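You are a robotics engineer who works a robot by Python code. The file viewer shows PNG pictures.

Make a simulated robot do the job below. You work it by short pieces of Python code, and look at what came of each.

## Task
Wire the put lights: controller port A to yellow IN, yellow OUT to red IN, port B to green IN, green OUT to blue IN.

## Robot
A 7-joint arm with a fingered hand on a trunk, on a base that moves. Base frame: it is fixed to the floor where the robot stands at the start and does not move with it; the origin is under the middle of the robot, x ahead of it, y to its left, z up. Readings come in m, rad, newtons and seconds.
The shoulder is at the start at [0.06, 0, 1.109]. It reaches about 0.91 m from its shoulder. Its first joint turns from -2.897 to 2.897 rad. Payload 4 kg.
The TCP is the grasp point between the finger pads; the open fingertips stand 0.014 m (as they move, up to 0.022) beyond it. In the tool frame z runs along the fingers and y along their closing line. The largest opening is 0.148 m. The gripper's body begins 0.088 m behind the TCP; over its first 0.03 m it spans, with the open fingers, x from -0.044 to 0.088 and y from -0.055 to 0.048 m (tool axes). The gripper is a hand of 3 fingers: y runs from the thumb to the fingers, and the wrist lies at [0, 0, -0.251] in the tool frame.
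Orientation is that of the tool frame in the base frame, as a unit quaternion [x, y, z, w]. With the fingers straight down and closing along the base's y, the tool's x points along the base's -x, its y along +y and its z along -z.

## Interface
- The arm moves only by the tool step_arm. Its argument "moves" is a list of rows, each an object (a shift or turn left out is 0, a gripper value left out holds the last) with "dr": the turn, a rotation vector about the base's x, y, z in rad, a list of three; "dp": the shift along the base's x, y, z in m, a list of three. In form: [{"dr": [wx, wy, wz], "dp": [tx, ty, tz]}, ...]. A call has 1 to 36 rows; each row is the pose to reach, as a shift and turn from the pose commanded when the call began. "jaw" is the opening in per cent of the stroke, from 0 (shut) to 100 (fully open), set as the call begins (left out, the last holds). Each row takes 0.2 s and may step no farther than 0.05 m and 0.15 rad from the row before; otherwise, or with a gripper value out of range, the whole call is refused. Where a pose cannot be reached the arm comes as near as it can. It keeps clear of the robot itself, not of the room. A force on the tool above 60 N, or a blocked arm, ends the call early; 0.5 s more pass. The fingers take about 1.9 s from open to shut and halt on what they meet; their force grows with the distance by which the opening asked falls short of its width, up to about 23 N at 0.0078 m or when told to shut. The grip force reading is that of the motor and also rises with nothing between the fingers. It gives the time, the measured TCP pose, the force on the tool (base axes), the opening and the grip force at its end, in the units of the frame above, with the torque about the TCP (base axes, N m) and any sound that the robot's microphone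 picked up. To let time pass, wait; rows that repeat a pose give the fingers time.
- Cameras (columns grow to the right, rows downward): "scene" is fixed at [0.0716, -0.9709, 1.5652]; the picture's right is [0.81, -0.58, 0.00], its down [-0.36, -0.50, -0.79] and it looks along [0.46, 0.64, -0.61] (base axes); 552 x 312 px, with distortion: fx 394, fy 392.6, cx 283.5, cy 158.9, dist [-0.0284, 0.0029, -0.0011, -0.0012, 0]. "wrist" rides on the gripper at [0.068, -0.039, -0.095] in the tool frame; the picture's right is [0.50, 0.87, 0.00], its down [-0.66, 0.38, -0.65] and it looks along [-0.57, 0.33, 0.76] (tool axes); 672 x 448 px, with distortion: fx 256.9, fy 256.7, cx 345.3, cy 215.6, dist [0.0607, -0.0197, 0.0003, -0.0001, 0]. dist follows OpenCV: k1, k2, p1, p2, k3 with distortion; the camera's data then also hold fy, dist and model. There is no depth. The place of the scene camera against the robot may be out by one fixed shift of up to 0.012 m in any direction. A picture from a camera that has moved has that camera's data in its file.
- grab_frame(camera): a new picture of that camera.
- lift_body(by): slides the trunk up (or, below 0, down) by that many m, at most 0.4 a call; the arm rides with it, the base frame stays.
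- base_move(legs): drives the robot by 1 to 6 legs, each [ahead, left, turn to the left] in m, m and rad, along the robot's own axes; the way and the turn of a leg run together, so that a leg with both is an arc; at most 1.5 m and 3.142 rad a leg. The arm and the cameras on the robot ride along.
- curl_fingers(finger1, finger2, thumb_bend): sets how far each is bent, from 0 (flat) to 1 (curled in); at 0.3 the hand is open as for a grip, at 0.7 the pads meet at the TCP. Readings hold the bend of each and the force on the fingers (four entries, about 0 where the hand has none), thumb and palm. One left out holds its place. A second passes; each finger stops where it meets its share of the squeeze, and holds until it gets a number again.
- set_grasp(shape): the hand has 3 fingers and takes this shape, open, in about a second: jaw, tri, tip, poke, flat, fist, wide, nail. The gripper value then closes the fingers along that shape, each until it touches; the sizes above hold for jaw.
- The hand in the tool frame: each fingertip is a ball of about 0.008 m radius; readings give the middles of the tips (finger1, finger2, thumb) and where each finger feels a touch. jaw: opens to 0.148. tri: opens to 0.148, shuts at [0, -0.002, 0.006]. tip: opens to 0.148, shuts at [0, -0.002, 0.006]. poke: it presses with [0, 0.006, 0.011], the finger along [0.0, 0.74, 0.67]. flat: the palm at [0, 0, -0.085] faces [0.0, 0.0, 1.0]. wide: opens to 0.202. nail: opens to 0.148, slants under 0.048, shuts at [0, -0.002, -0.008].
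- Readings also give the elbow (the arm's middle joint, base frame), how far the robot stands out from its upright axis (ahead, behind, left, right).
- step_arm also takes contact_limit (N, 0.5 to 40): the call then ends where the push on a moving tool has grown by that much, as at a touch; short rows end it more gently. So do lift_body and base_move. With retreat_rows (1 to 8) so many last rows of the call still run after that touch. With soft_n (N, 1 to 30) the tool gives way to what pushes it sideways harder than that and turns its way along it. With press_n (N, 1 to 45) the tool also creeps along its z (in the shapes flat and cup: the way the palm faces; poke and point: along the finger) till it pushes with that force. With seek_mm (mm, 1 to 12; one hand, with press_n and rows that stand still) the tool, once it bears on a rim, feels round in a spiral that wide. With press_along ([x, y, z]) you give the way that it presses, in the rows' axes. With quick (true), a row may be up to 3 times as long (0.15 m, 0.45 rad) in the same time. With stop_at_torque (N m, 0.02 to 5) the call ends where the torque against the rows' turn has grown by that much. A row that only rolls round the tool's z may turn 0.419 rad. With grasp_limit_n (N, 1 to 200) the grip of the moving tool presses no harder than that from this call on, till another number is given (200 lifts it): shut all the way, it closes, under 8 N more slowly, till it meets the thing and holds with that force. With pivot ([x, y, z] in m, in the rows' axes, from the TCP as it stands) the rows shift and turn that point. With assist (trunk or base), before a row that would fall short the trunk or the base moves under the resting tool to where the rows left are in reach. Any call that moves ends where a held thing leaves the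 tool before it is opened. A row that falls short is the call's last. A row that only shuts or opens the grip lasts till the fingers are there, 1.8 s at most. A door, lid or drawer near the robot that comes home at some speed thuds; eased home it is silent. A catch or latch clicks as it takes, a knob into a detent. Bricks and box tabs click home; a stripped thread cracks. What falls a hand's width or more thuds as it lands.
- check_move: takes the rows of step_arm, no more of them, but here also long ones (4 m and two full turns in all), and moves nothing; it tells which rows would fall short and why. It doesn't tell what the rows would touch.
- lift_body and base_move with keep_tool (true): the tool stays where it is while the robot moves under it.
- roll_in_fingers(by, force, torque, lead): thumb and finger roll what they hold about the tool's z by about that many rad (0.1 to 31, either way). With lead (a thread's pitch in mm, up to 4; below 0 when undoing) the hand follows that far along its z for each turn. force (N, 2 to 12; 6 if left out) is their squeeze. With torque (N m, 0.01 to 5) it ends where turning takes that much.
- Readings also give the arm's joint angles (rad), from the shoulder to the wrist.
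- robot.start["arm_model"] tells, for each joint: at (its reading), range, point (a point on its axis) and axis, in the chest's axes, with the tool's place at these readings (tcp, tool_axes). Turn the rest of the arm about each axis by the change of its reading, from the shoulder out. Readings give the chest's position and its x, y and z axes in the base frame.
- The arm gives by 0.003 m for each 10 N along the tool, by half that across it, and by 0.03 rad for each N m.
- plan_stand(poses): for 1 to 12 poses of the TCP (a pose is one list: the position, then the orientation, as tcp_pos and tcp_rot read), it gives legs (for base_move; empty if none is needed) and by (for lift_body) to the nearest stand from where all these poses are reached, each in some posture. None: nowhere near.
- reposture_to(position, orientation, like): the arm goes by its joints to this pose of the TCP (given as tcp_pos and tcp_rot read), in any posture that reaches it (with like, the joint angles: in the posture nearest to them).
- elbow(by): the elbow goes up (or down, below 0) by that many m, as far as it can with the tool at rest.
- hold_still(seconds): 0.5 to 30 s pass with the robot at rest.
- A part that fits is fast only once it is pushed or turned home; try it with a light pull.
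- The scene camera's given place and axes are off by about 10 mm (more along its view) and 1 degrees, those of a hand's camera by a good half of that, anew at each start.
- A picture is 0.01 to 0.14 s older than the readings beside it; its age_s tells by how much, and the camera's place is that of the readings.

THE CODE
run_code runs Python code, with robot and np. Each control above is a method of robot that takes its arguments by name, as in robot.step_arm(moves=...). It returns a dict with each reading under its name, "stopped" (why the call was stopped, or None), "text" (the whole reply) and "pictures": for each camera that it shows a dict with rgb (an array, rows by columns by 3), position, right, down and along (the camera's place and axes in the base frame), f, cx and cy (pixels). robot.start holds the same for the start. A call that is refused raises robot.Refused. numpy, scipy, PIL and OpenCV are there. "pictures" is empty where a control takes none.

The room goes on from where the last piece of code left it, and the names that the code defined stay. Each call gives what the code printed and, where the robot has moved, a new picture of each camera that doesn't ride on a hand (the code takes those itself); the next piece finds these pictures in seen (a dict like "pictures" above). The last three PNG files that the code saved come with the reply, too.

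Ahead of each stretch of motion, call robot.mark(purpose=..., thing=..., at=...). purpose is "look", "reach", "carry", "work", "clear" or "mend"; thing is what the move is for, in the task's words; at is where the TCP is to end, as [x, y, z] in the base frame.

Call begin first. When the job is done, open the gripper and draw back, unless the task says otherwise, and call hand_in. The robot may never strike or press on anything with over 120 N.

Request:
begin()

```text
The code runs in /workdir/runs/start0.
clock: 0.0
tcp_pos: [0.0885, -0.296, 1.2349]
tcp_rot: [0.0, 1.0, 0.0, 0.0]
wrist_force: [0.7, 0.3, 0.8]
wrist_torque: [-0.02, -0.04, 0.03]
finger_gap: 0.148
finger_force: 0.0
shape: jaw
bend: [0.3, 0.3, 0.3]
finger forces: [0.1, 0.0, 0.0, 0.0, 0.0, 0.0]
fingertips: [[0.0704, 0.0412, 0.0061], [-0.0706, 0.041, 0.0062], [0.0003, -0.0816, 0.0054]]
joint angles: [-0.028, -0.525, -0.962, 1.749, -0.428, 1.7, -2.494]
elbow: [-0.0897, -0.034, 1.413]
trunk travel left (down, up): [-0.544, 0.046]
robot x, y, heading: [0.0001, -0.0019, -0.001]
stands out: [0.261, 0.285, 0.308, 0.386]
chest position: [-0.0003, -0.0004, 1.1094]
chest axes: [[1.0, 0.0, 0.0001], [0.0, 1.0, 0.0], [-0.0001, 0.0, 1.0]]
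at 0 s; pictures: scene
```

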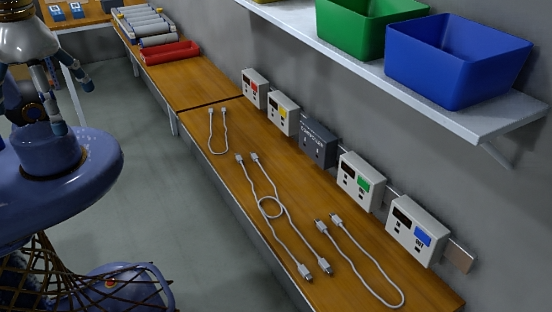

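```python
import numpy as np, cv2, json
from PIL import Image
print(robot.start.keys())
for k,v in robot.start.items():
    if k!='pictures': print(k, v)
p=robot.start['pictures']['scene']
print({k:v for k,v in p.items() if k!='rgb'})
def save(rgb,name,s=1,box=None):
    im=Image.fromarray(rgb)
    if box: im=im.crop(box)
    im=im.resize((int(im.width*s),int(im.height*s)),Image.LANCZOS)
    im.save(name)
save(p['rgb'],'s0.png',3)
w=robot.grab_frame(camera='wrist')
print(w.keys())
wp=w['pictures']['wrist']
print({k:v for k,v in wp.items() if k!='rgb'})
save(wp['rgb'],'w0.png',2)
```

```text
dict_keys(['stopped', 'text', 'clock', 'tcp_pos', 'tcp_rot', 'wrist_force', 'wrist_torque', 'finger_gap', 'finger_force', 'shape', 'bend', 'finger forces', 'fingertips', 'joint angles', 'elbow', 'trunk travel left (down, up)', 'robot x, y, heading', 'stands out', 'chest position', 'chest axes', 'pictures', 'arm_model'])
stopped None
text clock: 0.0
tcp_pos: [0.0885, -0.296, 1.2349]
tcp_rot: [0.0, 1.0, 0.0, 0.0]
wrist_force: [0.7, 0.3, 0.8]
wrist_torque: [-0.02, -0.04, 0.03]
finger_gap: 0.148
finger_force: 0.0
shape: jaw
bend: [0.3, 0.3, 0.3]
finger forces: [0.1, 0.0, 0.0, 0.0, 0.0, 0.0]
fingertips: [[0.0704, 0.0412, 0.0061], [-0.0706, 0.041, 0.0062], [0.0003, -0.0816, 0.0054]]
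joint angles: [-0.028, -0.525, -0.962, 1.749, -0.428, 1.7, -2.494]
elbow: [-0.0897, -0.034, 1.413]
trunk travel left (down, up): [-0.544, 0.046]
robot x, y, heading: [0.0001, -0.0019, -0.001]
stands out: [0.261, 0.285, 0.308, 0.386]
chest position: [-0.0003, -0.0004, 1.1094]
chest axes: [[1.0, 0.0, 0.0001], [0.0, 1.0, 0.0], [-0.0001, 0.0, 1.0]]
clock 0.0
tcp_pos [0.0885, -0.296, 1.2349]
tcp_rot [0.0, 1.0, 0.0, 0.0]
wrist_force [0.7, 0.3, 0.8]
wrist_torque [-0.02, -0.04, 0.03]
finger_gap 0.148
finger_force 0.0
shape jaw
bend [0.3, 0.3, 0.3]
finger forces [0.1, 0.0, 0.0, 0.0, 0.0, 0.0]
fingertips [[0.0704, 0.0412, 0.0061], [-0.0706, 0.041, 0.0062], [0.0003, -0.0816, 0.0054]]
joint angles [-0.028, -0.525, -0.962, 1.749, -0.428, 1.7, -2.494]
elbow [-0.0897, -0.034, 1.413]
trunk travel left (down, up) [-0.544, 0.046]
robot x, y, heading [0.0001, -0.0019, -0.001]
stands out [0.261, 0.285, 0.308, 0.386]
chest position [-0.0003, -0.0004, 1.1094]
chest axes [[1.0, 0.0, 0.0001], [0.0, 1.0, 0.0], [-0.0001, 0.0, 1.0]]
arm_model {'at': [-0.02845, -0.52622, -0.96203, 1.74934, -0.4283, 1.70047, -2.49338], 'range': [[-2.86234, 2.86234], [-1.46608, 2.05949], [-2.56563, 2.56563], [0.03491, 2.56563], [-2.86234, 2.86234], [-2.00713, 2.00713], [-3.00197, 3.00197]], 'point': [[0.0601, 0.0, -0.1617], [0.0601, 0.0, 0.0002], [0.0094, -0.0014, 0.0875], [-0.09, -0.0342, 0.3018], [-0.0427, -0.1218, 0.348], [0.0889, -0.2957, 0.3764], [0.0889, -0.2957, 0.3064]], 'axis': [[-0.0001, 0.0, -1.0], [-0.0284, 0.9996, 0.0], [-0.502, -0.0143, 0.8648], [0.6929, 0.5918, 0.412], [0.5985, -0.7906, 0.1291], [0.7973, 0.6036, 0.0001], [0.0, 0.0002, -1.0]], 'slides': [False, False, False, False, False, False, False], 'tcp': [0.0889, -0.2956, 0.1258], 'tool_axes': [[-1.0, 0.0002, 0.0], [0.0002, 1.0, 0.0002], [0.0, 0.0002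, -1.0]]}
{'position': array([ 0.0716, -0.9709,  1.5652]), 'right': array([ 0.8127, -0.5827,  0.    ]), 'down': array([-0.3566, -0.4973, -0.7909]), 'along': array([ 0.4608,  0.6427, -0.612 ]), 'f': 394.0, 'cx': 283.5, 'cy': 158.9, 'fy': 392.6, 'dist': array([-0.0284,  0.0029, -0.0011, -0.0012,  0.    ]), 'model': 'radial', 'age_s': 0.037}
dict_keys(['stopped', 'text', 'taken', 'pictures'])
{'position': array([ 0.0211, -0.3343,  1.329 ]), 'right': array([-4.995e-01,  8.663e-01,  1.000e-04]), 'down': array([0.6553, 0.3778, 0.6542]), 'along': array([ 0.5667,  0.3268, -0.7564]), 'f': 256.9, 'cx': 345.3, 'cy': 215.6, 'fy': 256.7, 'dist': array([ 0.0607, -0.0197,  0.0003, -0.0001,  0.    ]), 'model': 'radial', 'age_s': 0.031}
at 0 s; pictures: s0.png, w0.png
```

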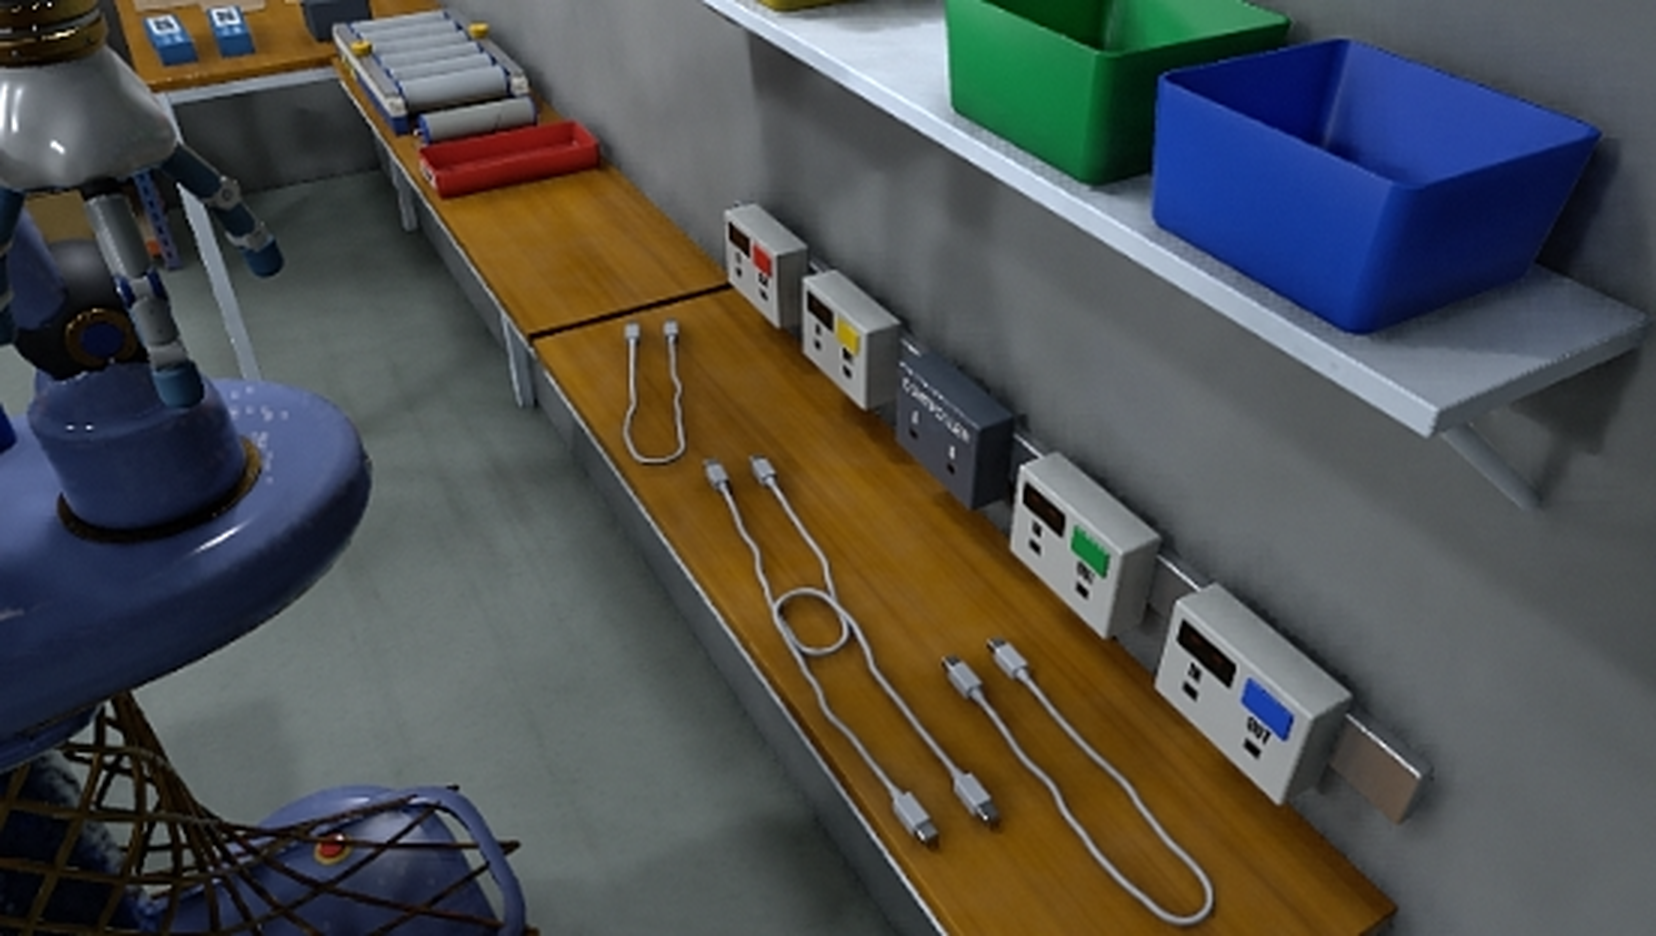

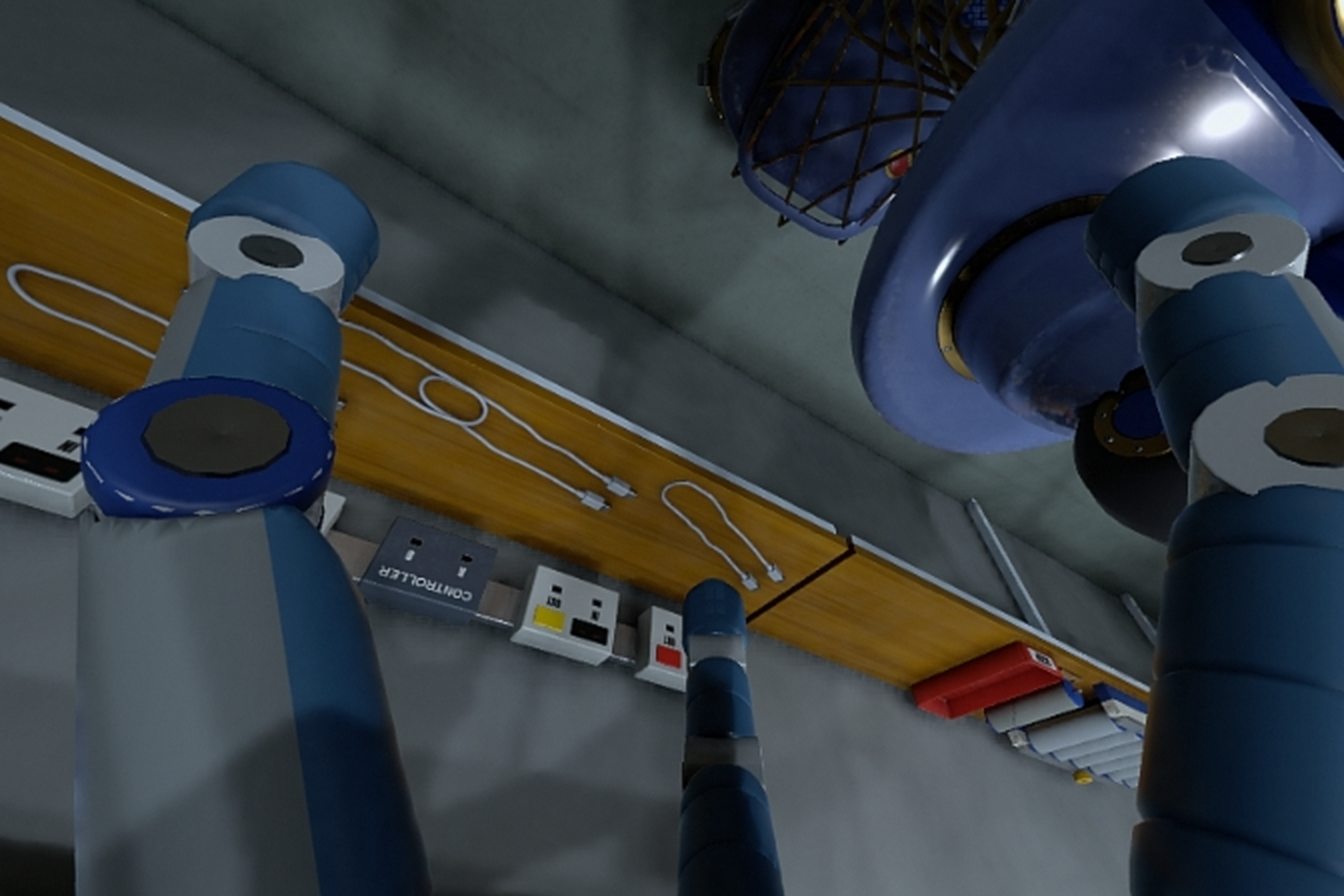

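```python
S0=p; W0=wp
def savegrid(rgb,name,box,s,step=10):
    x0,y0,x1,y1=box
    im=Image.fromarray(rgb).crop(box).resize(((x1-x0)*s,(y1-y0)*s),Image.BICUBIC)
    a=np.array(im).copy()
    for x in range((x0//step+1)*step,x1,step):
        X=int((x-x0+0.5)*s); cv2.line(a,(X,0),(X,8),(255,255,0),1); cv2.putText(a,str(x),(X-12,20),cv2.FONT_HERSHEY_SIMPLEX,0.38,(255,255,0),1)
    for y in range((y0//step+1)*step,y1,step):
        Y=int((y-y0+0.5)*s); cv2.line(a,(0,Y),(8,Y),(255,255,0),1); cv2.putText(a,str(y),(10,Y+4),cv2.FONT_HERSHEY_SIMPLEX,0.38,(255,255,0),1)
    Image.fromarray(a).save(name)
savegrid(S0['rgb'],'a.png',(190,55,350,185),8)
savegrid(S0['rgb'],'b.png',(285,140,485,312),7)
savegrid(W0['rgb'],'c.png',(170,180,430,350),6)
```

```text
at 0 s; pictures: a.png, b.png, c.png
```

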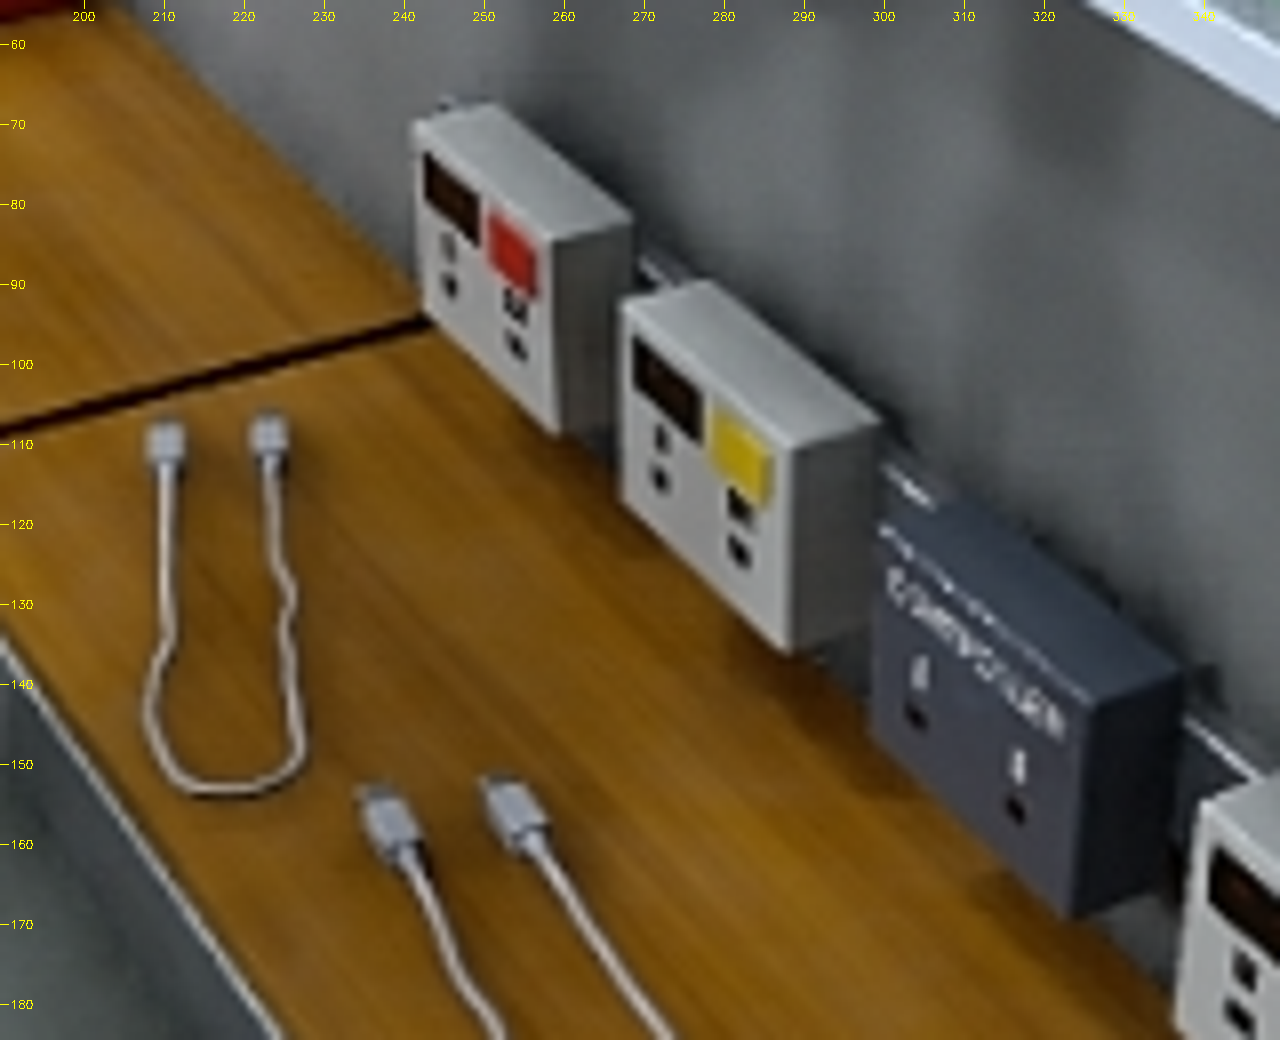

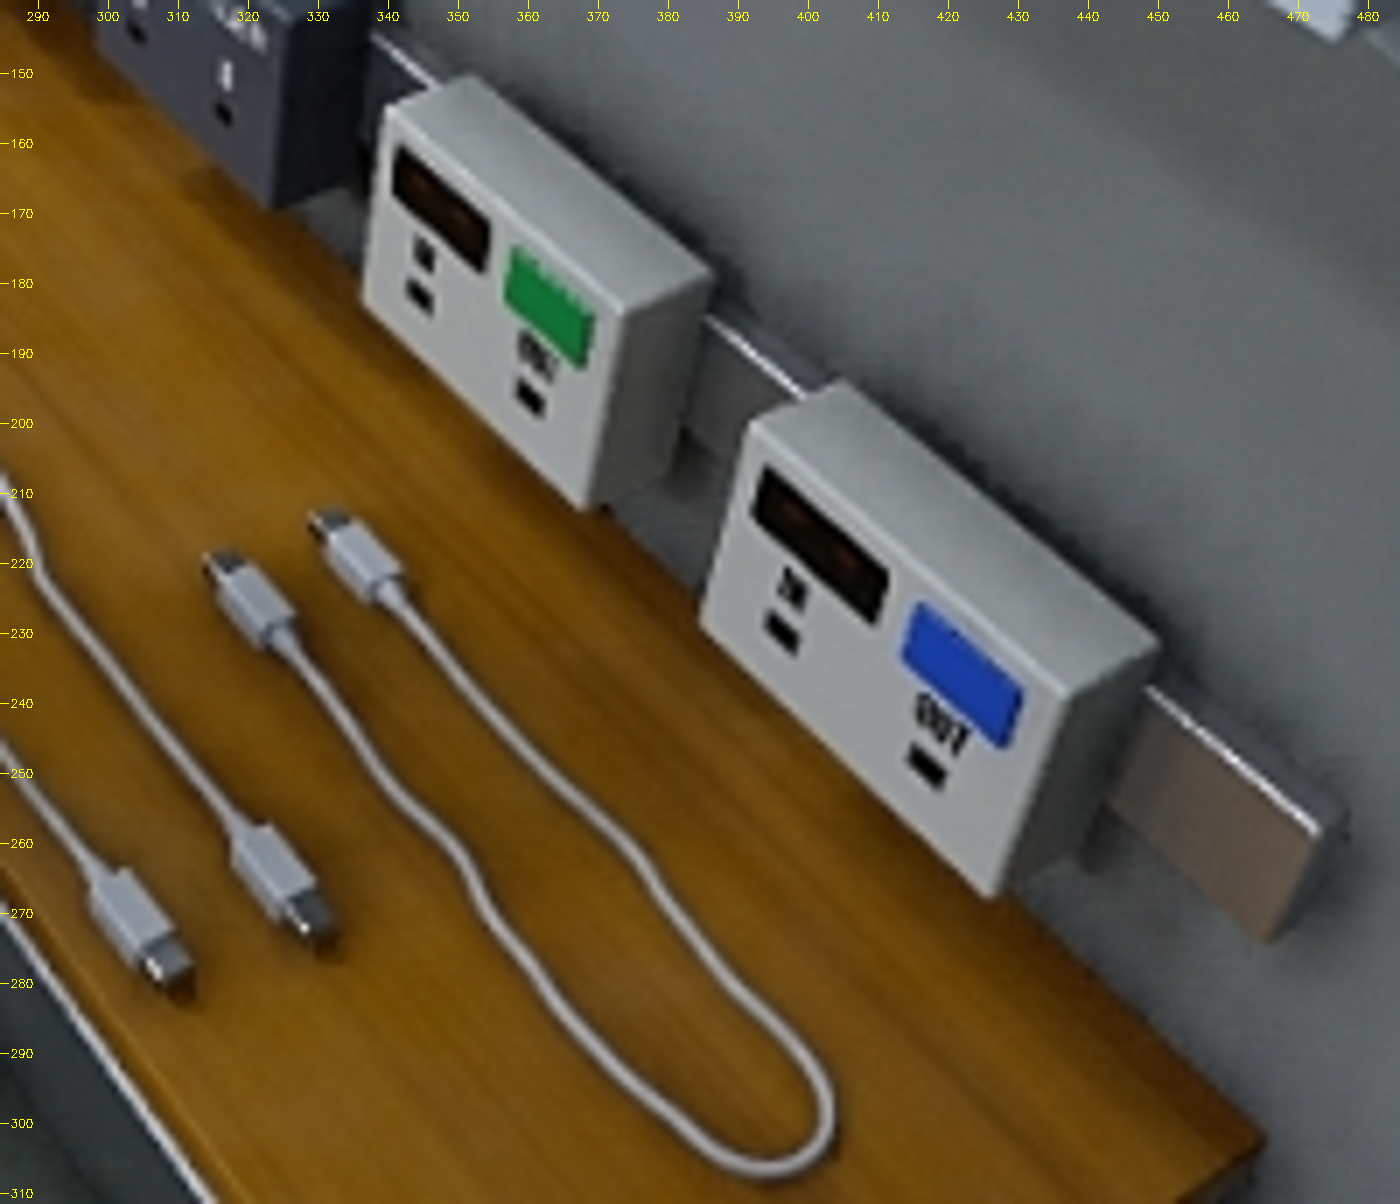

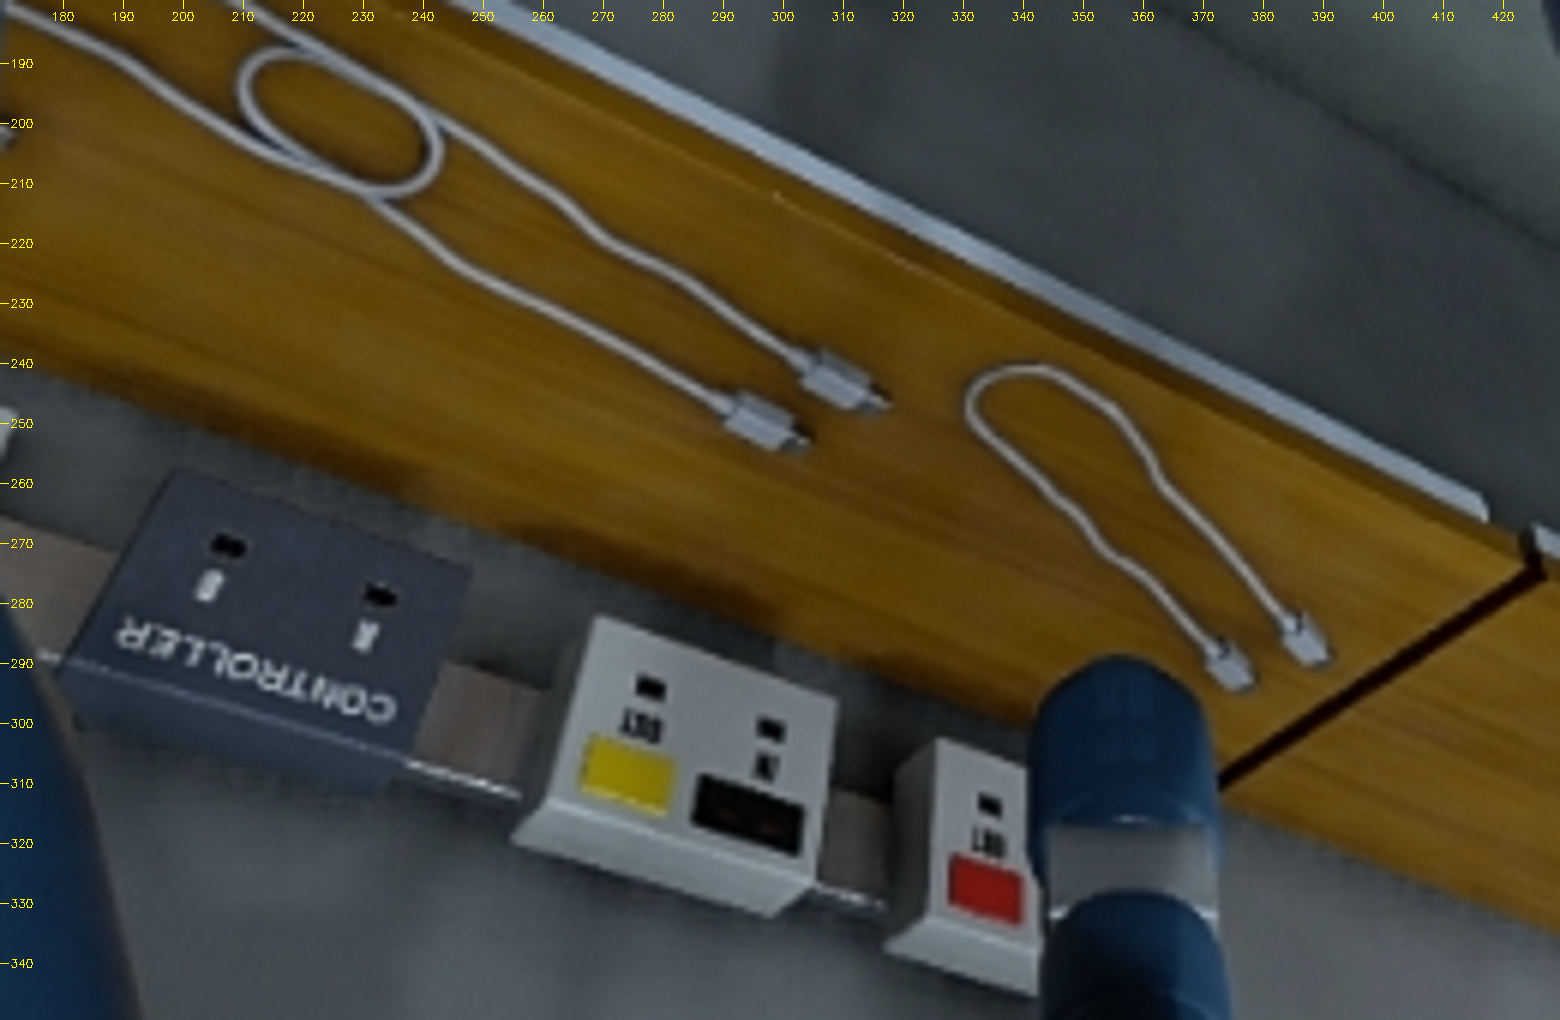

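```python
from scipy.spatial.transform import Rotation as Rot
np.set_printoptions(precision=4,suppress=True,linewidth=160)
def Kof(c): return np.array([[c['f'],0,c['cx']],[0,c['fy'],c['cy']],[0,0,1.]])
def Rof(c): return np.array([c['right'],c['down'],c['along']]).T
def ray(c,uv):
    n=cv2.undistortPoints(np.array([[uv]],float),Kof(c),np.array(c['dist'],float))[0,0]
    d=Rof(c)@np.array([n[0],n[1],1.]); return np.array(c['position'],float),d/np.linalg.norm(d)
def proj(c,P):
    P=np.atleast_2d(np.array(P,float)); q=(P-c['position'])@Rof(c)
    return cv2.projectPoints(q,np.zeros(3),np.zeros(3),Kof(c),np.array(c['dist'],float))[0][:,0,:]
def tri(obs):
    A=np.zeros((3,3));b=np.zeros(3);rs=[]
    for c,uv in obs:
        o,d=ray(c,uv);M=np.eye(3)-np.outer(d,d);A+=M;b+=M@o;rs.append((o,M))
    P=np.linalg.solve(A,b)
    return P,[float(np.linalg.norm(M@(P-o))) for o,M in rs]
def onplane(c,uv,ax,val):
    o,d=ray(c,uv); return o+d*(val-o[ax])/d[ax]
F={'A':((304,143.8),(232.8,278.8)),'B':((316.5,155.6),(207.5,270.5)),'yIN':((272,114.2),(298,301)),'yOUT':((282,123.3),(278,294.2)),'rOUT':((254,97.6),(334.5,313.5)),
'p1a':((210.2,109.6),(387,286.5)),'p1b':((223,109),(374.6,291)),'p2a':((238.3,157.3),(308.5,243.3)),'p2b':((254,156.3),(296,249.8)),
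'ycorTR':((288.3,110.3),(261,313)),'ycorBR':((288,136),(269,282.3)),'ycorTL':((267.3,92.5),(305.2,326.5)),'ycorBL':((267.3,116.8),(309,296)),'ywall':((299.5,107),(254.8,319))}
for k,(a,b) in F.items():
    print(k,*tri([(S0,a),(W0,b)]))
```

```text
A [ 0.6155 -0.3061  0.9523] [0.0005797283819803597, 0.0005797283819804614]
B [ 0.6105 -0.365   0.9519] [1.2712803673623647e-05, 1.2712803673699535e-05]
yIN [ 0.633  -0.1289  0.9511] [0.0005221451045506025, 0.0005221451045506185]
yOUT [ 0.628  -0.1873  0.9512] [0.00046063610782924765, 0.00046063610782910047]
rOUT [ 0.6441 -0.0108  0.9503] [0.000911121346972358, 0.000911121346972543]
p1a [0.5426 0.1122 0.8802] [0.0024003871449050453, 0.0024003871449053355]
p1b [0.5814 0.0934 0.8792] [0.0015639585879484482, 0.0015639585879483546]
p2a [ 0.4837 -0.1751  0.883 ] [0.0013531300593679649, 0.0013531300593678545]
p2b [ 0.5258 -0.1919  0.879 ] [0.0007697126869081035, 0.0007697126869080361]
ycorTR [ 0.6282 -0.2172  1.0097] [0.00021174922269134687, 0.0002117492226914225]
ycorBR [ 0.6272 -0.2182  0.9249] [0.00016800391568376174, 0.00016800391568369593]
ycorTL [ 0.6393 -0.0971  1.0091] [0.00043794193316103674, 0.0004379419331613807]
ycorBL [ 0.6359 -0.0981  0.9253] [0.0007055925300505558, 0.0007055925300501775]
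ywall [ 0.664  -0.221   1.0094] [6.39964877262946e-05, 6.399648772617313e-05]
at 0 s; pictures: none, as the robot has not moved
```

```python
a=np.arctan2(0.6441-0.6105,-0.0108+0.365); print(np.degrees(a))
nW=np.array([np.cos(a),-np.sin(a),0]); tW=np.array([np.sin(a),np.cos(a),0]); zW=np.array([0,0,1.])
def onpl(c,uv,n,P0):
    o,d=ray(c,uv); return o+d*((P0-o)@n)/(d@n)
A0=np.array([0.6155,-0.3061,0.9523])
def wf(P): 
    P=np.array(P); return np.array([(P-A0)@nW,(P-A0)@tW,P[2]])
for k,uv in {'gIN':(344.5,182),'gOUT':(360.2,196.5),'bIN':(396.4,230),'bOUT':(417,249.2),'rIN':(245.8,90),'gbtn':(363,183),'bTR':(437,239),'bBR':(426,267.5),'bTL':(392,200.5),'bBL':(384.5,228.5)}.items():
    P=onpl(S0,uv,nW,A0); print(k,P,wf(P))
Pw=onpl(S0,(549,104),nW,A0+0.045*nW); print('shelf wall corner',Pw,wf(Pw))
for uv in [(478,135),(236,0),(478,143)]:
    P=onplane(S0,uv,2,Pw[2]); print('shelf',P,wf(P))
for k,uv in {'benchfr':(313,311),'benchfl':(178,112),'benchbr':(465,302),'benchb':(242,95)}.items():
    P=onplane(S0,uv,2,0.873); print(k,P,wf(P))
for k,uv in {'p3a top rear R':(302.5,263.7),'rear L':(298,265.8),'front R':(309.5,272.2),'front L':(305,274.5),'tip':(310,278.5),'p3a':(303.5,269.3),'p3b':(323.8,263),'p4a':(321,225.5),'p4b':(336,219)}.items():
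    P=onplane(S0,uv,2,0.884); print(k,P,wf(P))
def plen(pts):
    Q=np.array([onplane(S0,u,2,0.876) for u in pts]); return np.linalg.norm(np.diff(Q,axis=0),axis=1).sum()
print('c1',plen([(210,113),(210.5,134),(208,143),(210,150),(217,153.3),(224,152),(227,148),(225,134),(226,128),(224,123),(223,112)]))
print('c4',plen([(324,230),(341,253),(350,261),(354,270),(368,288),(388,305),(394,306.5),(401,304),(403,298),(399,289),(389,280),(375,261),(362,251),(350,238),(340,224)]))
savegrid(S0['rgb'],'a.png',(225,145,345,290),9)
savegrid(S0['rgb'],'b.png',(0,0,130,150),8)
```

```text
5.418956997670304
gIN [ 0.5987 -0.4837  0.9517] [-0.     -0.1784  0.9517]
gOUT [ 0.5931 -0.542   0.952 ] [ 0.     -0.2369  0.952 ]
bIN [ 0.582  -0.6594  0.9527] [ 0.     -0.3549  0.9527]
bOUT [ 0.5765 -0.7177  0.9527] [ 0.     -0.4134  0.9527]
rIN [0.649  0.0472 0.9521] [-0.      0.3549  0.9521]
gbtn [ 0.593  -0.5437  0.9941] [-0.     -0.2387  0.9941]
bTR [ 0.5734 -0.7495  1.0149] [-0.     -0.4454  1.0149]
bBR [ 0.5735 -0.7484  0.9298] [-0.     -0.4443  0.9298]
bTL [ 0.5847 -0.6312  1.0136] [-0.     -0.3266  1.0136]
bBL [ 0.5849 -0.6289  0.9281] [-0.     -0.3242  0.9281]
shelf wall corner [ 0.6127 -0.8116  1.3116] [ 0.045  -0.5035  1.3116]
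shelf [ 0.4708 -0.7986  1.3116] [-0.0976 -0.504   1.3116]
shelf [ 0.5141 -0.173   1.3116] [-0.1135  0.1229  1.3116]
shelf [ 0.4564 -0.8079  1.3116] [-0.111  -0.5146  1.3116]
benchfr [ 0.3598 -0.6663  0.873 ] [-0.2205 -0.3828  0.873 ]
benchfl [0.4536 0.1773 0.873 ] [-0.2068  0.466   0.873 ]
benchbr [ 0.614  -0.8275  0.873 ] [ 0.0477 -0.5192  0.873 ]
benchb [0.6922 0.1536 0.873 ] [0.0329 0.4649 0.873 ]
p3a top rear R [ 0.4062 -0.5729  0.884 ] [-0.1831 -0.2854  0.884 ]
rear L [ 0.3953 -0.5716  0.884 ] [-0.1941 -0.2852  0.884 ]
front R [ 0.4048 -0.5983  0.884 ] [-0.1822 -0.3108  0.884 ]
front L [ 0.3938 -0.5974  0.884 ] [-0.1932 -0.3109  0.884 ]
tip [ 0.396  -0.6109  0.884 ] [-0.1897 -0.3242  0.884 ]
p3a [ 0.3992 -0.5854  0.884 ] [-0.189  -0.2985  0.884 ]
p3b [ 0.4438 -0.5977  0.884 ] [-0.1434 -0.3065  0.884 ]
p4a [ 0.5076 -0.5122  0.884 ] [-0.088  -0.2154  0.884 ]
p4b [ 0.5496 -0.517   0.884 ] [-0.0456 -0.2162  0.884 ]
c1 0.4945467492631114
c4 0.493058572164975
at 0 s; pictures: a.png, b.png
```

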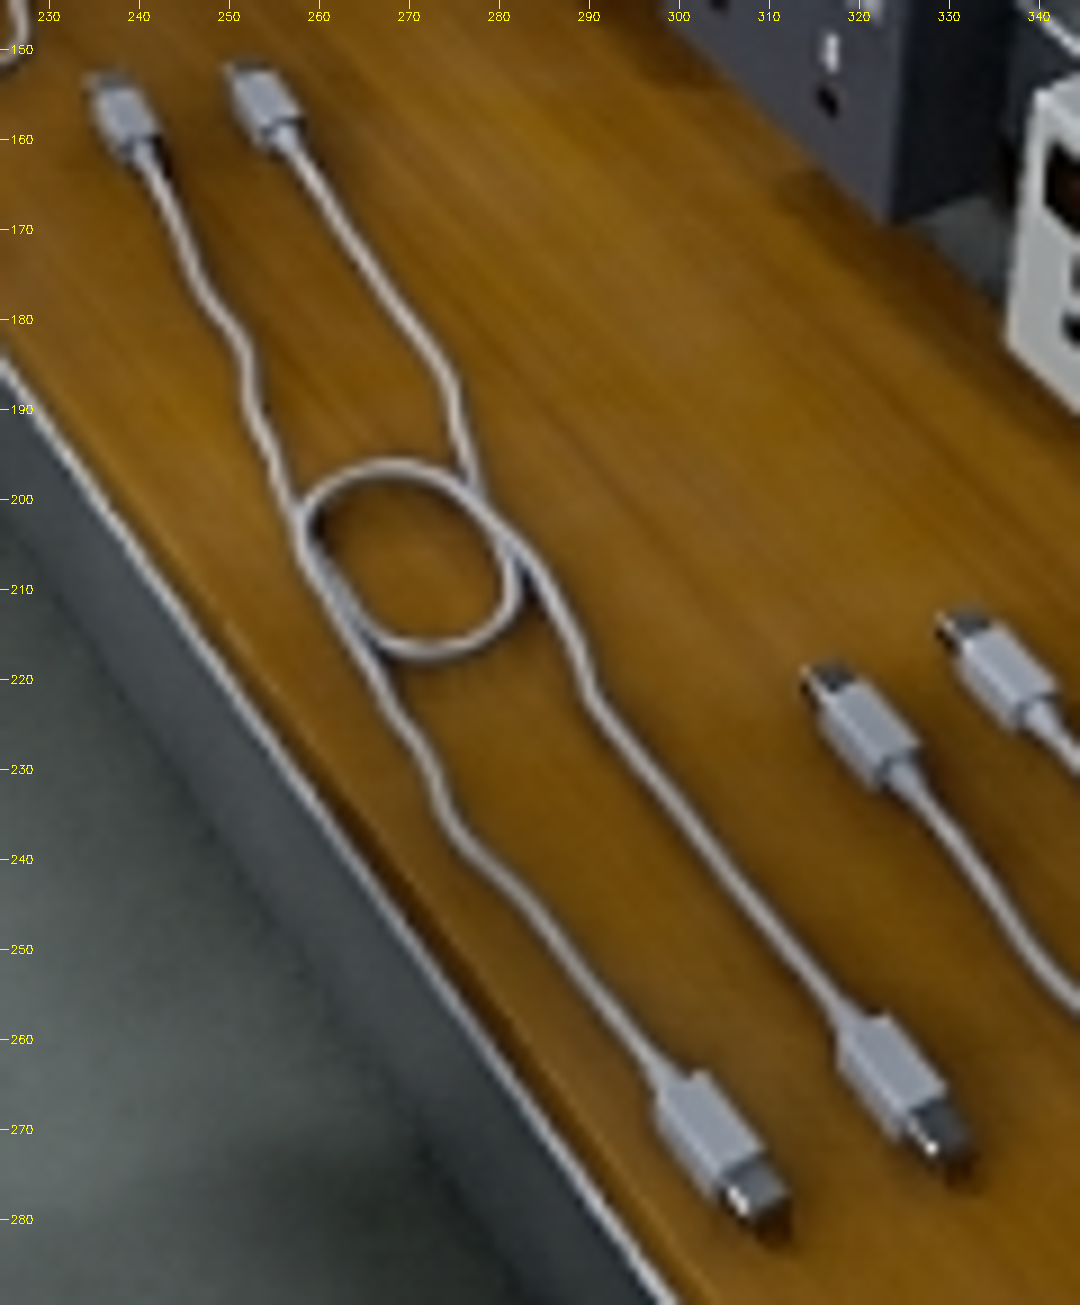

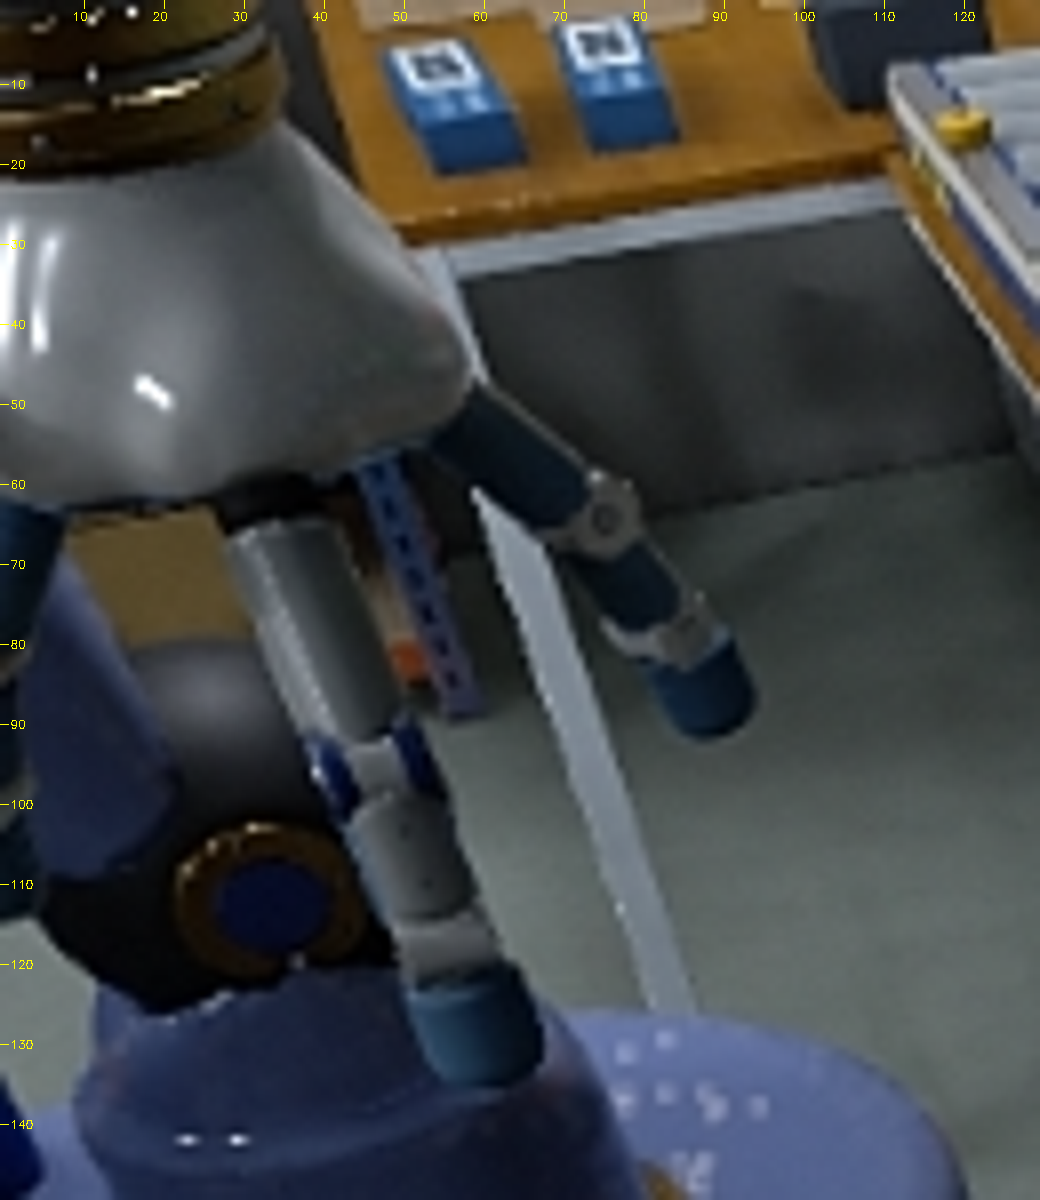

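```python
from scipy.spatial.transform import Slerp
from scipy.interpolate import CubicSpline
last=dict(robot.start)
def Rcur(): return Rot.from_quat(last['tcp_rot']).as_matrix()
def Pcur(): return np.array(last['tcp_pos'],float)
def Rhand(psi,th,roll=0.):
    d=np.array([np.cos(psi),np.sin(psi),0]); z=-np.cos(th)*zW+np.sin(th)*d; y=np.cos(th)*d+np.sin(th)*zW
    R=np.array([np.cross(y,z),y,z]).T
    return Rot.from_rotvec(d*roll).as_matrix()@R
def mkrows(way,step=0.04,astep=0.12,P0=None,R0=None,ease=True):
    # way: list of (P,R); smooth path through them, rows relative to the present pose
    P0=Pcur() if P0 is None else P0; R0=Rcur() if R0 is None else R0
    Ps=[P0]+[np.array(w[0],float) for w in way]; Rs=Rot.from_matrix([R0]+[w[1] for w in way])
    s=[0]
    for i in range(len(way)):
        s.append(s[-1]+max(np.linalg.norm(Ps[i+1]-Ps[i])/step,(Rs[i+1]*Rs[i].inv()).magnitude()/astep,1e-3))
    s=np.array(s)
    from scipy.interpolate import PchipInterpolator
    cs=PchipInterpolator(s,np.array(Ps)); sl=Slerp(s,Rs)
    N=max(1,int(np.ceil(s[-1])))
    while True:
        u=np.linspace(0,1,N+1)[1:]
        if ease and N>3: u=0.6*u+0.4*(3*u**2-2*u**3)
        u=np.clip(u*s[-1],0,s[-1]); Q=cs(u); RR=sl(u)
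        dq=np.linalg.norm(np.diff(np.vstack([P0,Q]),axis=0),axis=1).max()
        allR=Rot.concatenate([Rs[0],RR]); da=(allR[1:]*allR[:-1].inv()).magnitude().max()
        if dq<=min(0.049,step*1.25) and da<=min(0.147,astep*1.25): break
        N+=1
    return [{'dp':(Q[i]-P0).tolist(),'dr':(RR[i]*Rs[0].inv()).as_rotvec().tolist()} for i in range(N)]
AM=robot.start['arm_model']
def fk(q,chest=None,axes=None):
    T=np.eye(4); pts=[]
    for i in range(7):
        ax=np.array(AM['axis'][i]); pt=np.array(AM['point'][i]); pts.append((T@np.r_[pt,1])[:3])
        Ri=Rot.from_rotvec(ax/np.linalg.norm(ax)*(q[i]-AM['at'][i])).as_matrix(); Ti=np.eye(4); Ti[:3,:3]=Ri; Ti[:3,3]=pt-Ri@pt; T=T@Ti
    pts.append((T@np.r_[AM['tcp'],1])[:3])
    c=np.array(last['chest position'] if chest is None else chest); Ax=np.array(last['chest axes'] if axes is None else axes).T
    return np.array(pts)@Ax.T+c, Ax@T[:3,:3]@np.array(AM['tool_axes']).T
def rep(r,keys=('clock','tcp_pos','wrist_force','wrist_torque','finger_gap','finger_force','bend','finger forces','fingertips','joint angles','elbow')):
    global last
    last={**last,**r}
    print('stopped:',r['stopped'])
    for k in keys:
        if k in r: print(' ',k,np.round(np.array(r[k],float),4).tolist())
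    known=('clock','tcp_','wrist_','finger_','shape','bend','finger forces','fingertips','joint angles','elbow','trunk travel','robot x','stands out','chest')
    for l in r['text'].split('\n'):
        if not l.startswith(known): print('  >',l)
    pts,_=fk(last['joint angles']); print('  wrist(wall frame)',wf(pts[5]),'elbow',wf(pts[3]))
    return r
shots=[]
def shot(name=None,s=2):
    c=robot.grab_frame(camera='wrist')['pictures']['wrist']; c['P']=Pcur(); c['R']=Rcur(); shots.append(c)
    if name: save(c['rgb'],name,s)
    print('shot',len(shots)-1); return c
W0['P']=Pcur();W0['R']=Rcur();shots.append(W0)
TH=np.radians(20)
p2b=np.array([0.5258,-0.1919,0.879])
psi=np.radians(88)
R1=Rhand(psi,TH)
way=[(np.array([0.27,-0.30,1.10]),Rhand(np.radians(90),TH*0.5)),(np.array([0.42,-0.25,0.99]),R1)]
rows=mkrows(way); print(len(rows)); print(robot.check_move(moves=rows)['text'])
psiW=-a
for nm,P,R in [('grasp',p2b,R1),('A',A0-0.03*nW,Rhand(psiW,TH)),('rIN',np.array([0.62,0.047,0.951]),Rhand(psiW,TH))]:
    way.append((P,R))
rr=[{'dp':(P-Pcur()).tolist(),'dr':(Rot.from_matrix(R@Rcur().T)).as_rotvec().tolist()} for P,R in way]
print(robot.check_move(moves=rr))
```

```text
11
every row is in reach
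fingertips at the last pose, as now bent (base frame): [[0.351, -0.207, 0.998], [0.493, -0.212, 0.998], [0.418, -0.325, 0.956]]
{'stopped': None, 'text': 'every row is in reach\nfingertips at the last pose, as now bent (base frame): [[0.667, 0.114, 0.959], [0.654, -0.027, 0.959], [0.546, 0.054, 0.917]]', 'every row is in reach': '', 'fingertips at the last pose, as now bent (base frame)': [[0.667, 0.114, 0.959], [0.654, -0.027, 0.959], [0.546, 0.054, 0.917]], 'pictures': {}}
at 0 s; pictures: scene
```

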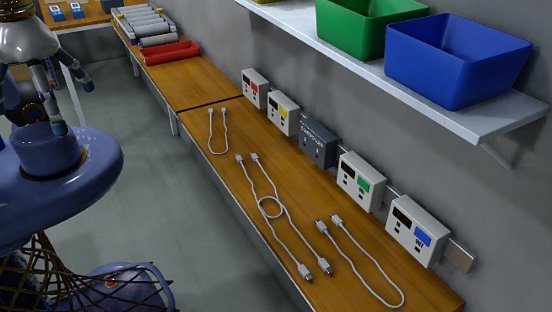

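```python
robot.mark(purpose='reach',thing='first plug of the cable for port A to yellow IN',at=[0.526,-0.2,0.885])
r=rep(robot.step_arm(moves=rows,jaw=26))
c=shot('w.png')
save(r['pictures']['scene']['rgb'],'s.png',3)
```

```text
stopped: None
  clock 2.7
  tcp_pos [0.4195, -0.2513, 0.9901]
  wrist_force [-0.3, 0.3, -0.5]
  wrist_torque [-0.01, 0.0, 0.0]
  finger_gap 0.0384
  finger_force 0.0
  bend [0.6, 0.6, 0.59]
  finger forces [0.0, 0.0, 0.1, 0.0, 0.1, 0.0]
  fingertips [[0.0231, 0.0133, 0.0055], [-0.023, 0.0122, 0.0058], [0.0002, -0.0264, 0.0061]]
  joint angles [-1.689, -0.81, -2.079, 1.634, -0.398, 1.251, -1.871]
  elbow [0.1207, -0.2531, 1.3308]
  > joints allow a turn about the tool's z of: [5.061, -1.571]
  wrist(wall frame) [-0.1938 -0.0497  1.2257] elbow [-0.4968  0.0083  1.3293]
shot 1
Traceback (most recent call last):
  File "code6", line 5, in <module>
    save(r['pictures']['scene']['rgb'],'s.png',3)
         ~~~~~~~~~~~~~^^^^^^^^^
KeyError: 'scene'
at 3 s; pictures: scene, w.png
```

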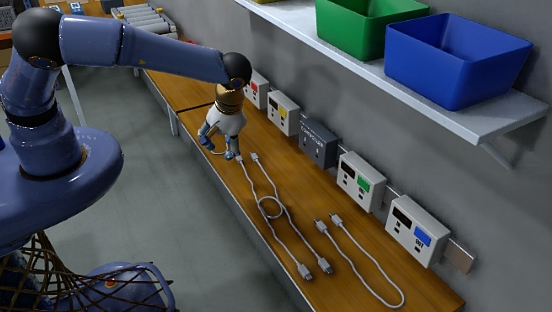

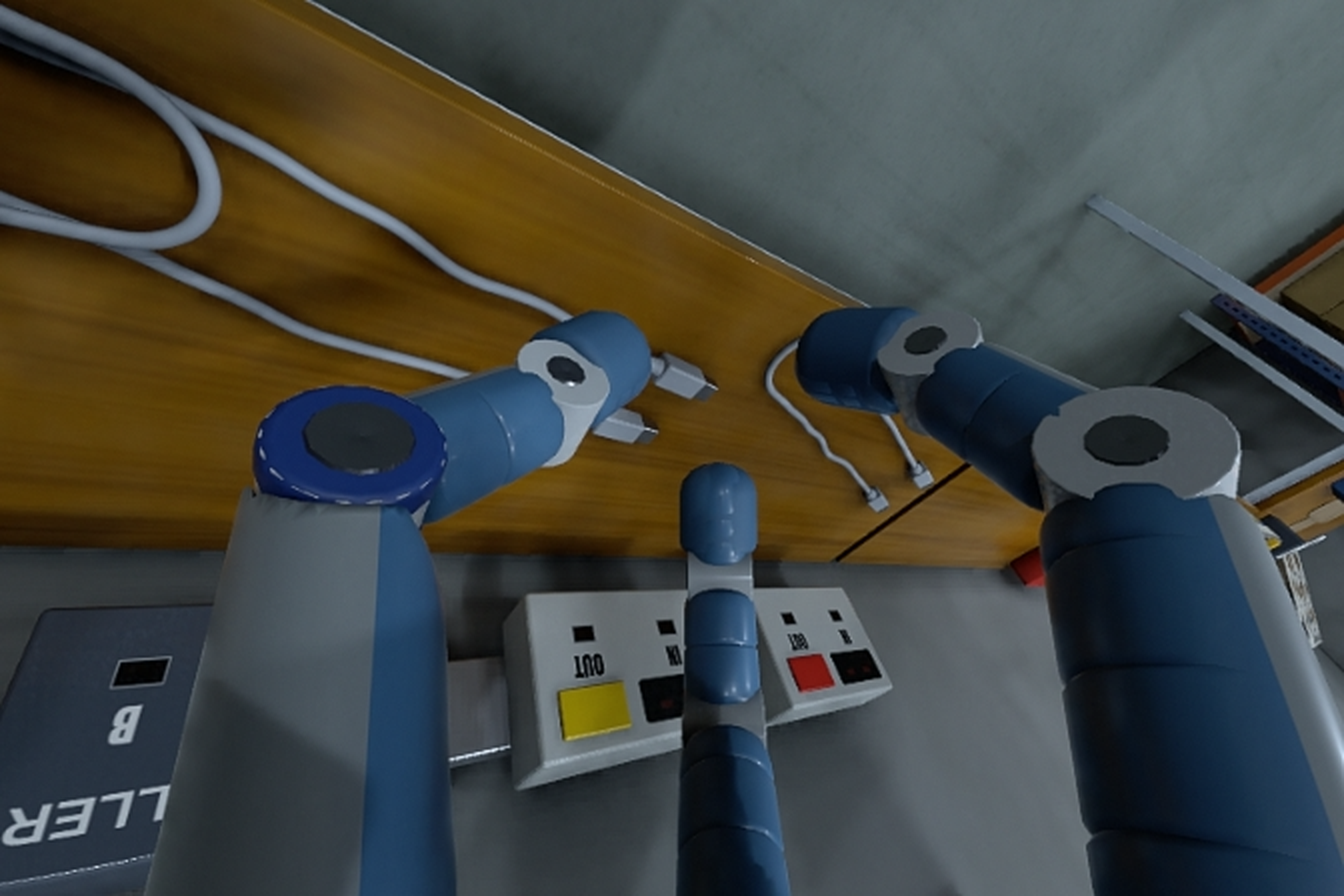

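```python
c=shots[1]
savegrid(c['rgb'],'a.png',(280,160,380,235),12)
savegrid(c['rgb'],'b.png',(40,310,110,385),12,step=5)
savegrid(seen['scene']['rgb'],'c.png',(180,40,300,180),8)
def totool(c,P): return c['R'].T@(np.array(P)-c['P'])
print('cam in tool',totool(c,c['position']),totool(W0,W0['position']))
print(c['R'].T@Rof(c)); print(W0['R'].T@Rof(W0))
for cc,uvs in [(c,[(283,185),(180,219)]),(W0,[(135.5,125),(109,217)])]:
    for uv in uvs:
        print('thumb joint',totool(cc,onpl(cc,uv,cc['R'][:,0],cc['P']+0.009*cc['R'][:,0])))
print(proj(c,c['P']+np.array(last['fingertips'])@c['R'].T)*2)
```

```text
cam in tool [ 0.0664 -0.0372 -0.0941] [ 0.0674 -0.0383 -0.0941]
[[ 0.5021 -0.6541 -0.5657]
 [ 0.8648  0.379   0.3292]
 [-0.001  -0.6545  0.7561]]
[[ 0.4995 -0.6553 -0.5667]
 [ 0.8663  0.3778  0.3268]
 [-0.0001 -0.6542  0.7564]]
thumb joint [ 0.009  -0.0301 -0.0155]
thumb joint [ 0.009  -0.0508 -0.0459]
thumb joint [ 0.009  -0.0768 -0.0165]
thumb joint [ 0.009  -0.0637 -0.0507]
[[787.4252 352.8121]
 [682.5204 473.8874]
 [584.6715 350.9624]]
at 3 s; pictures: a.png, b.png, c.png
```

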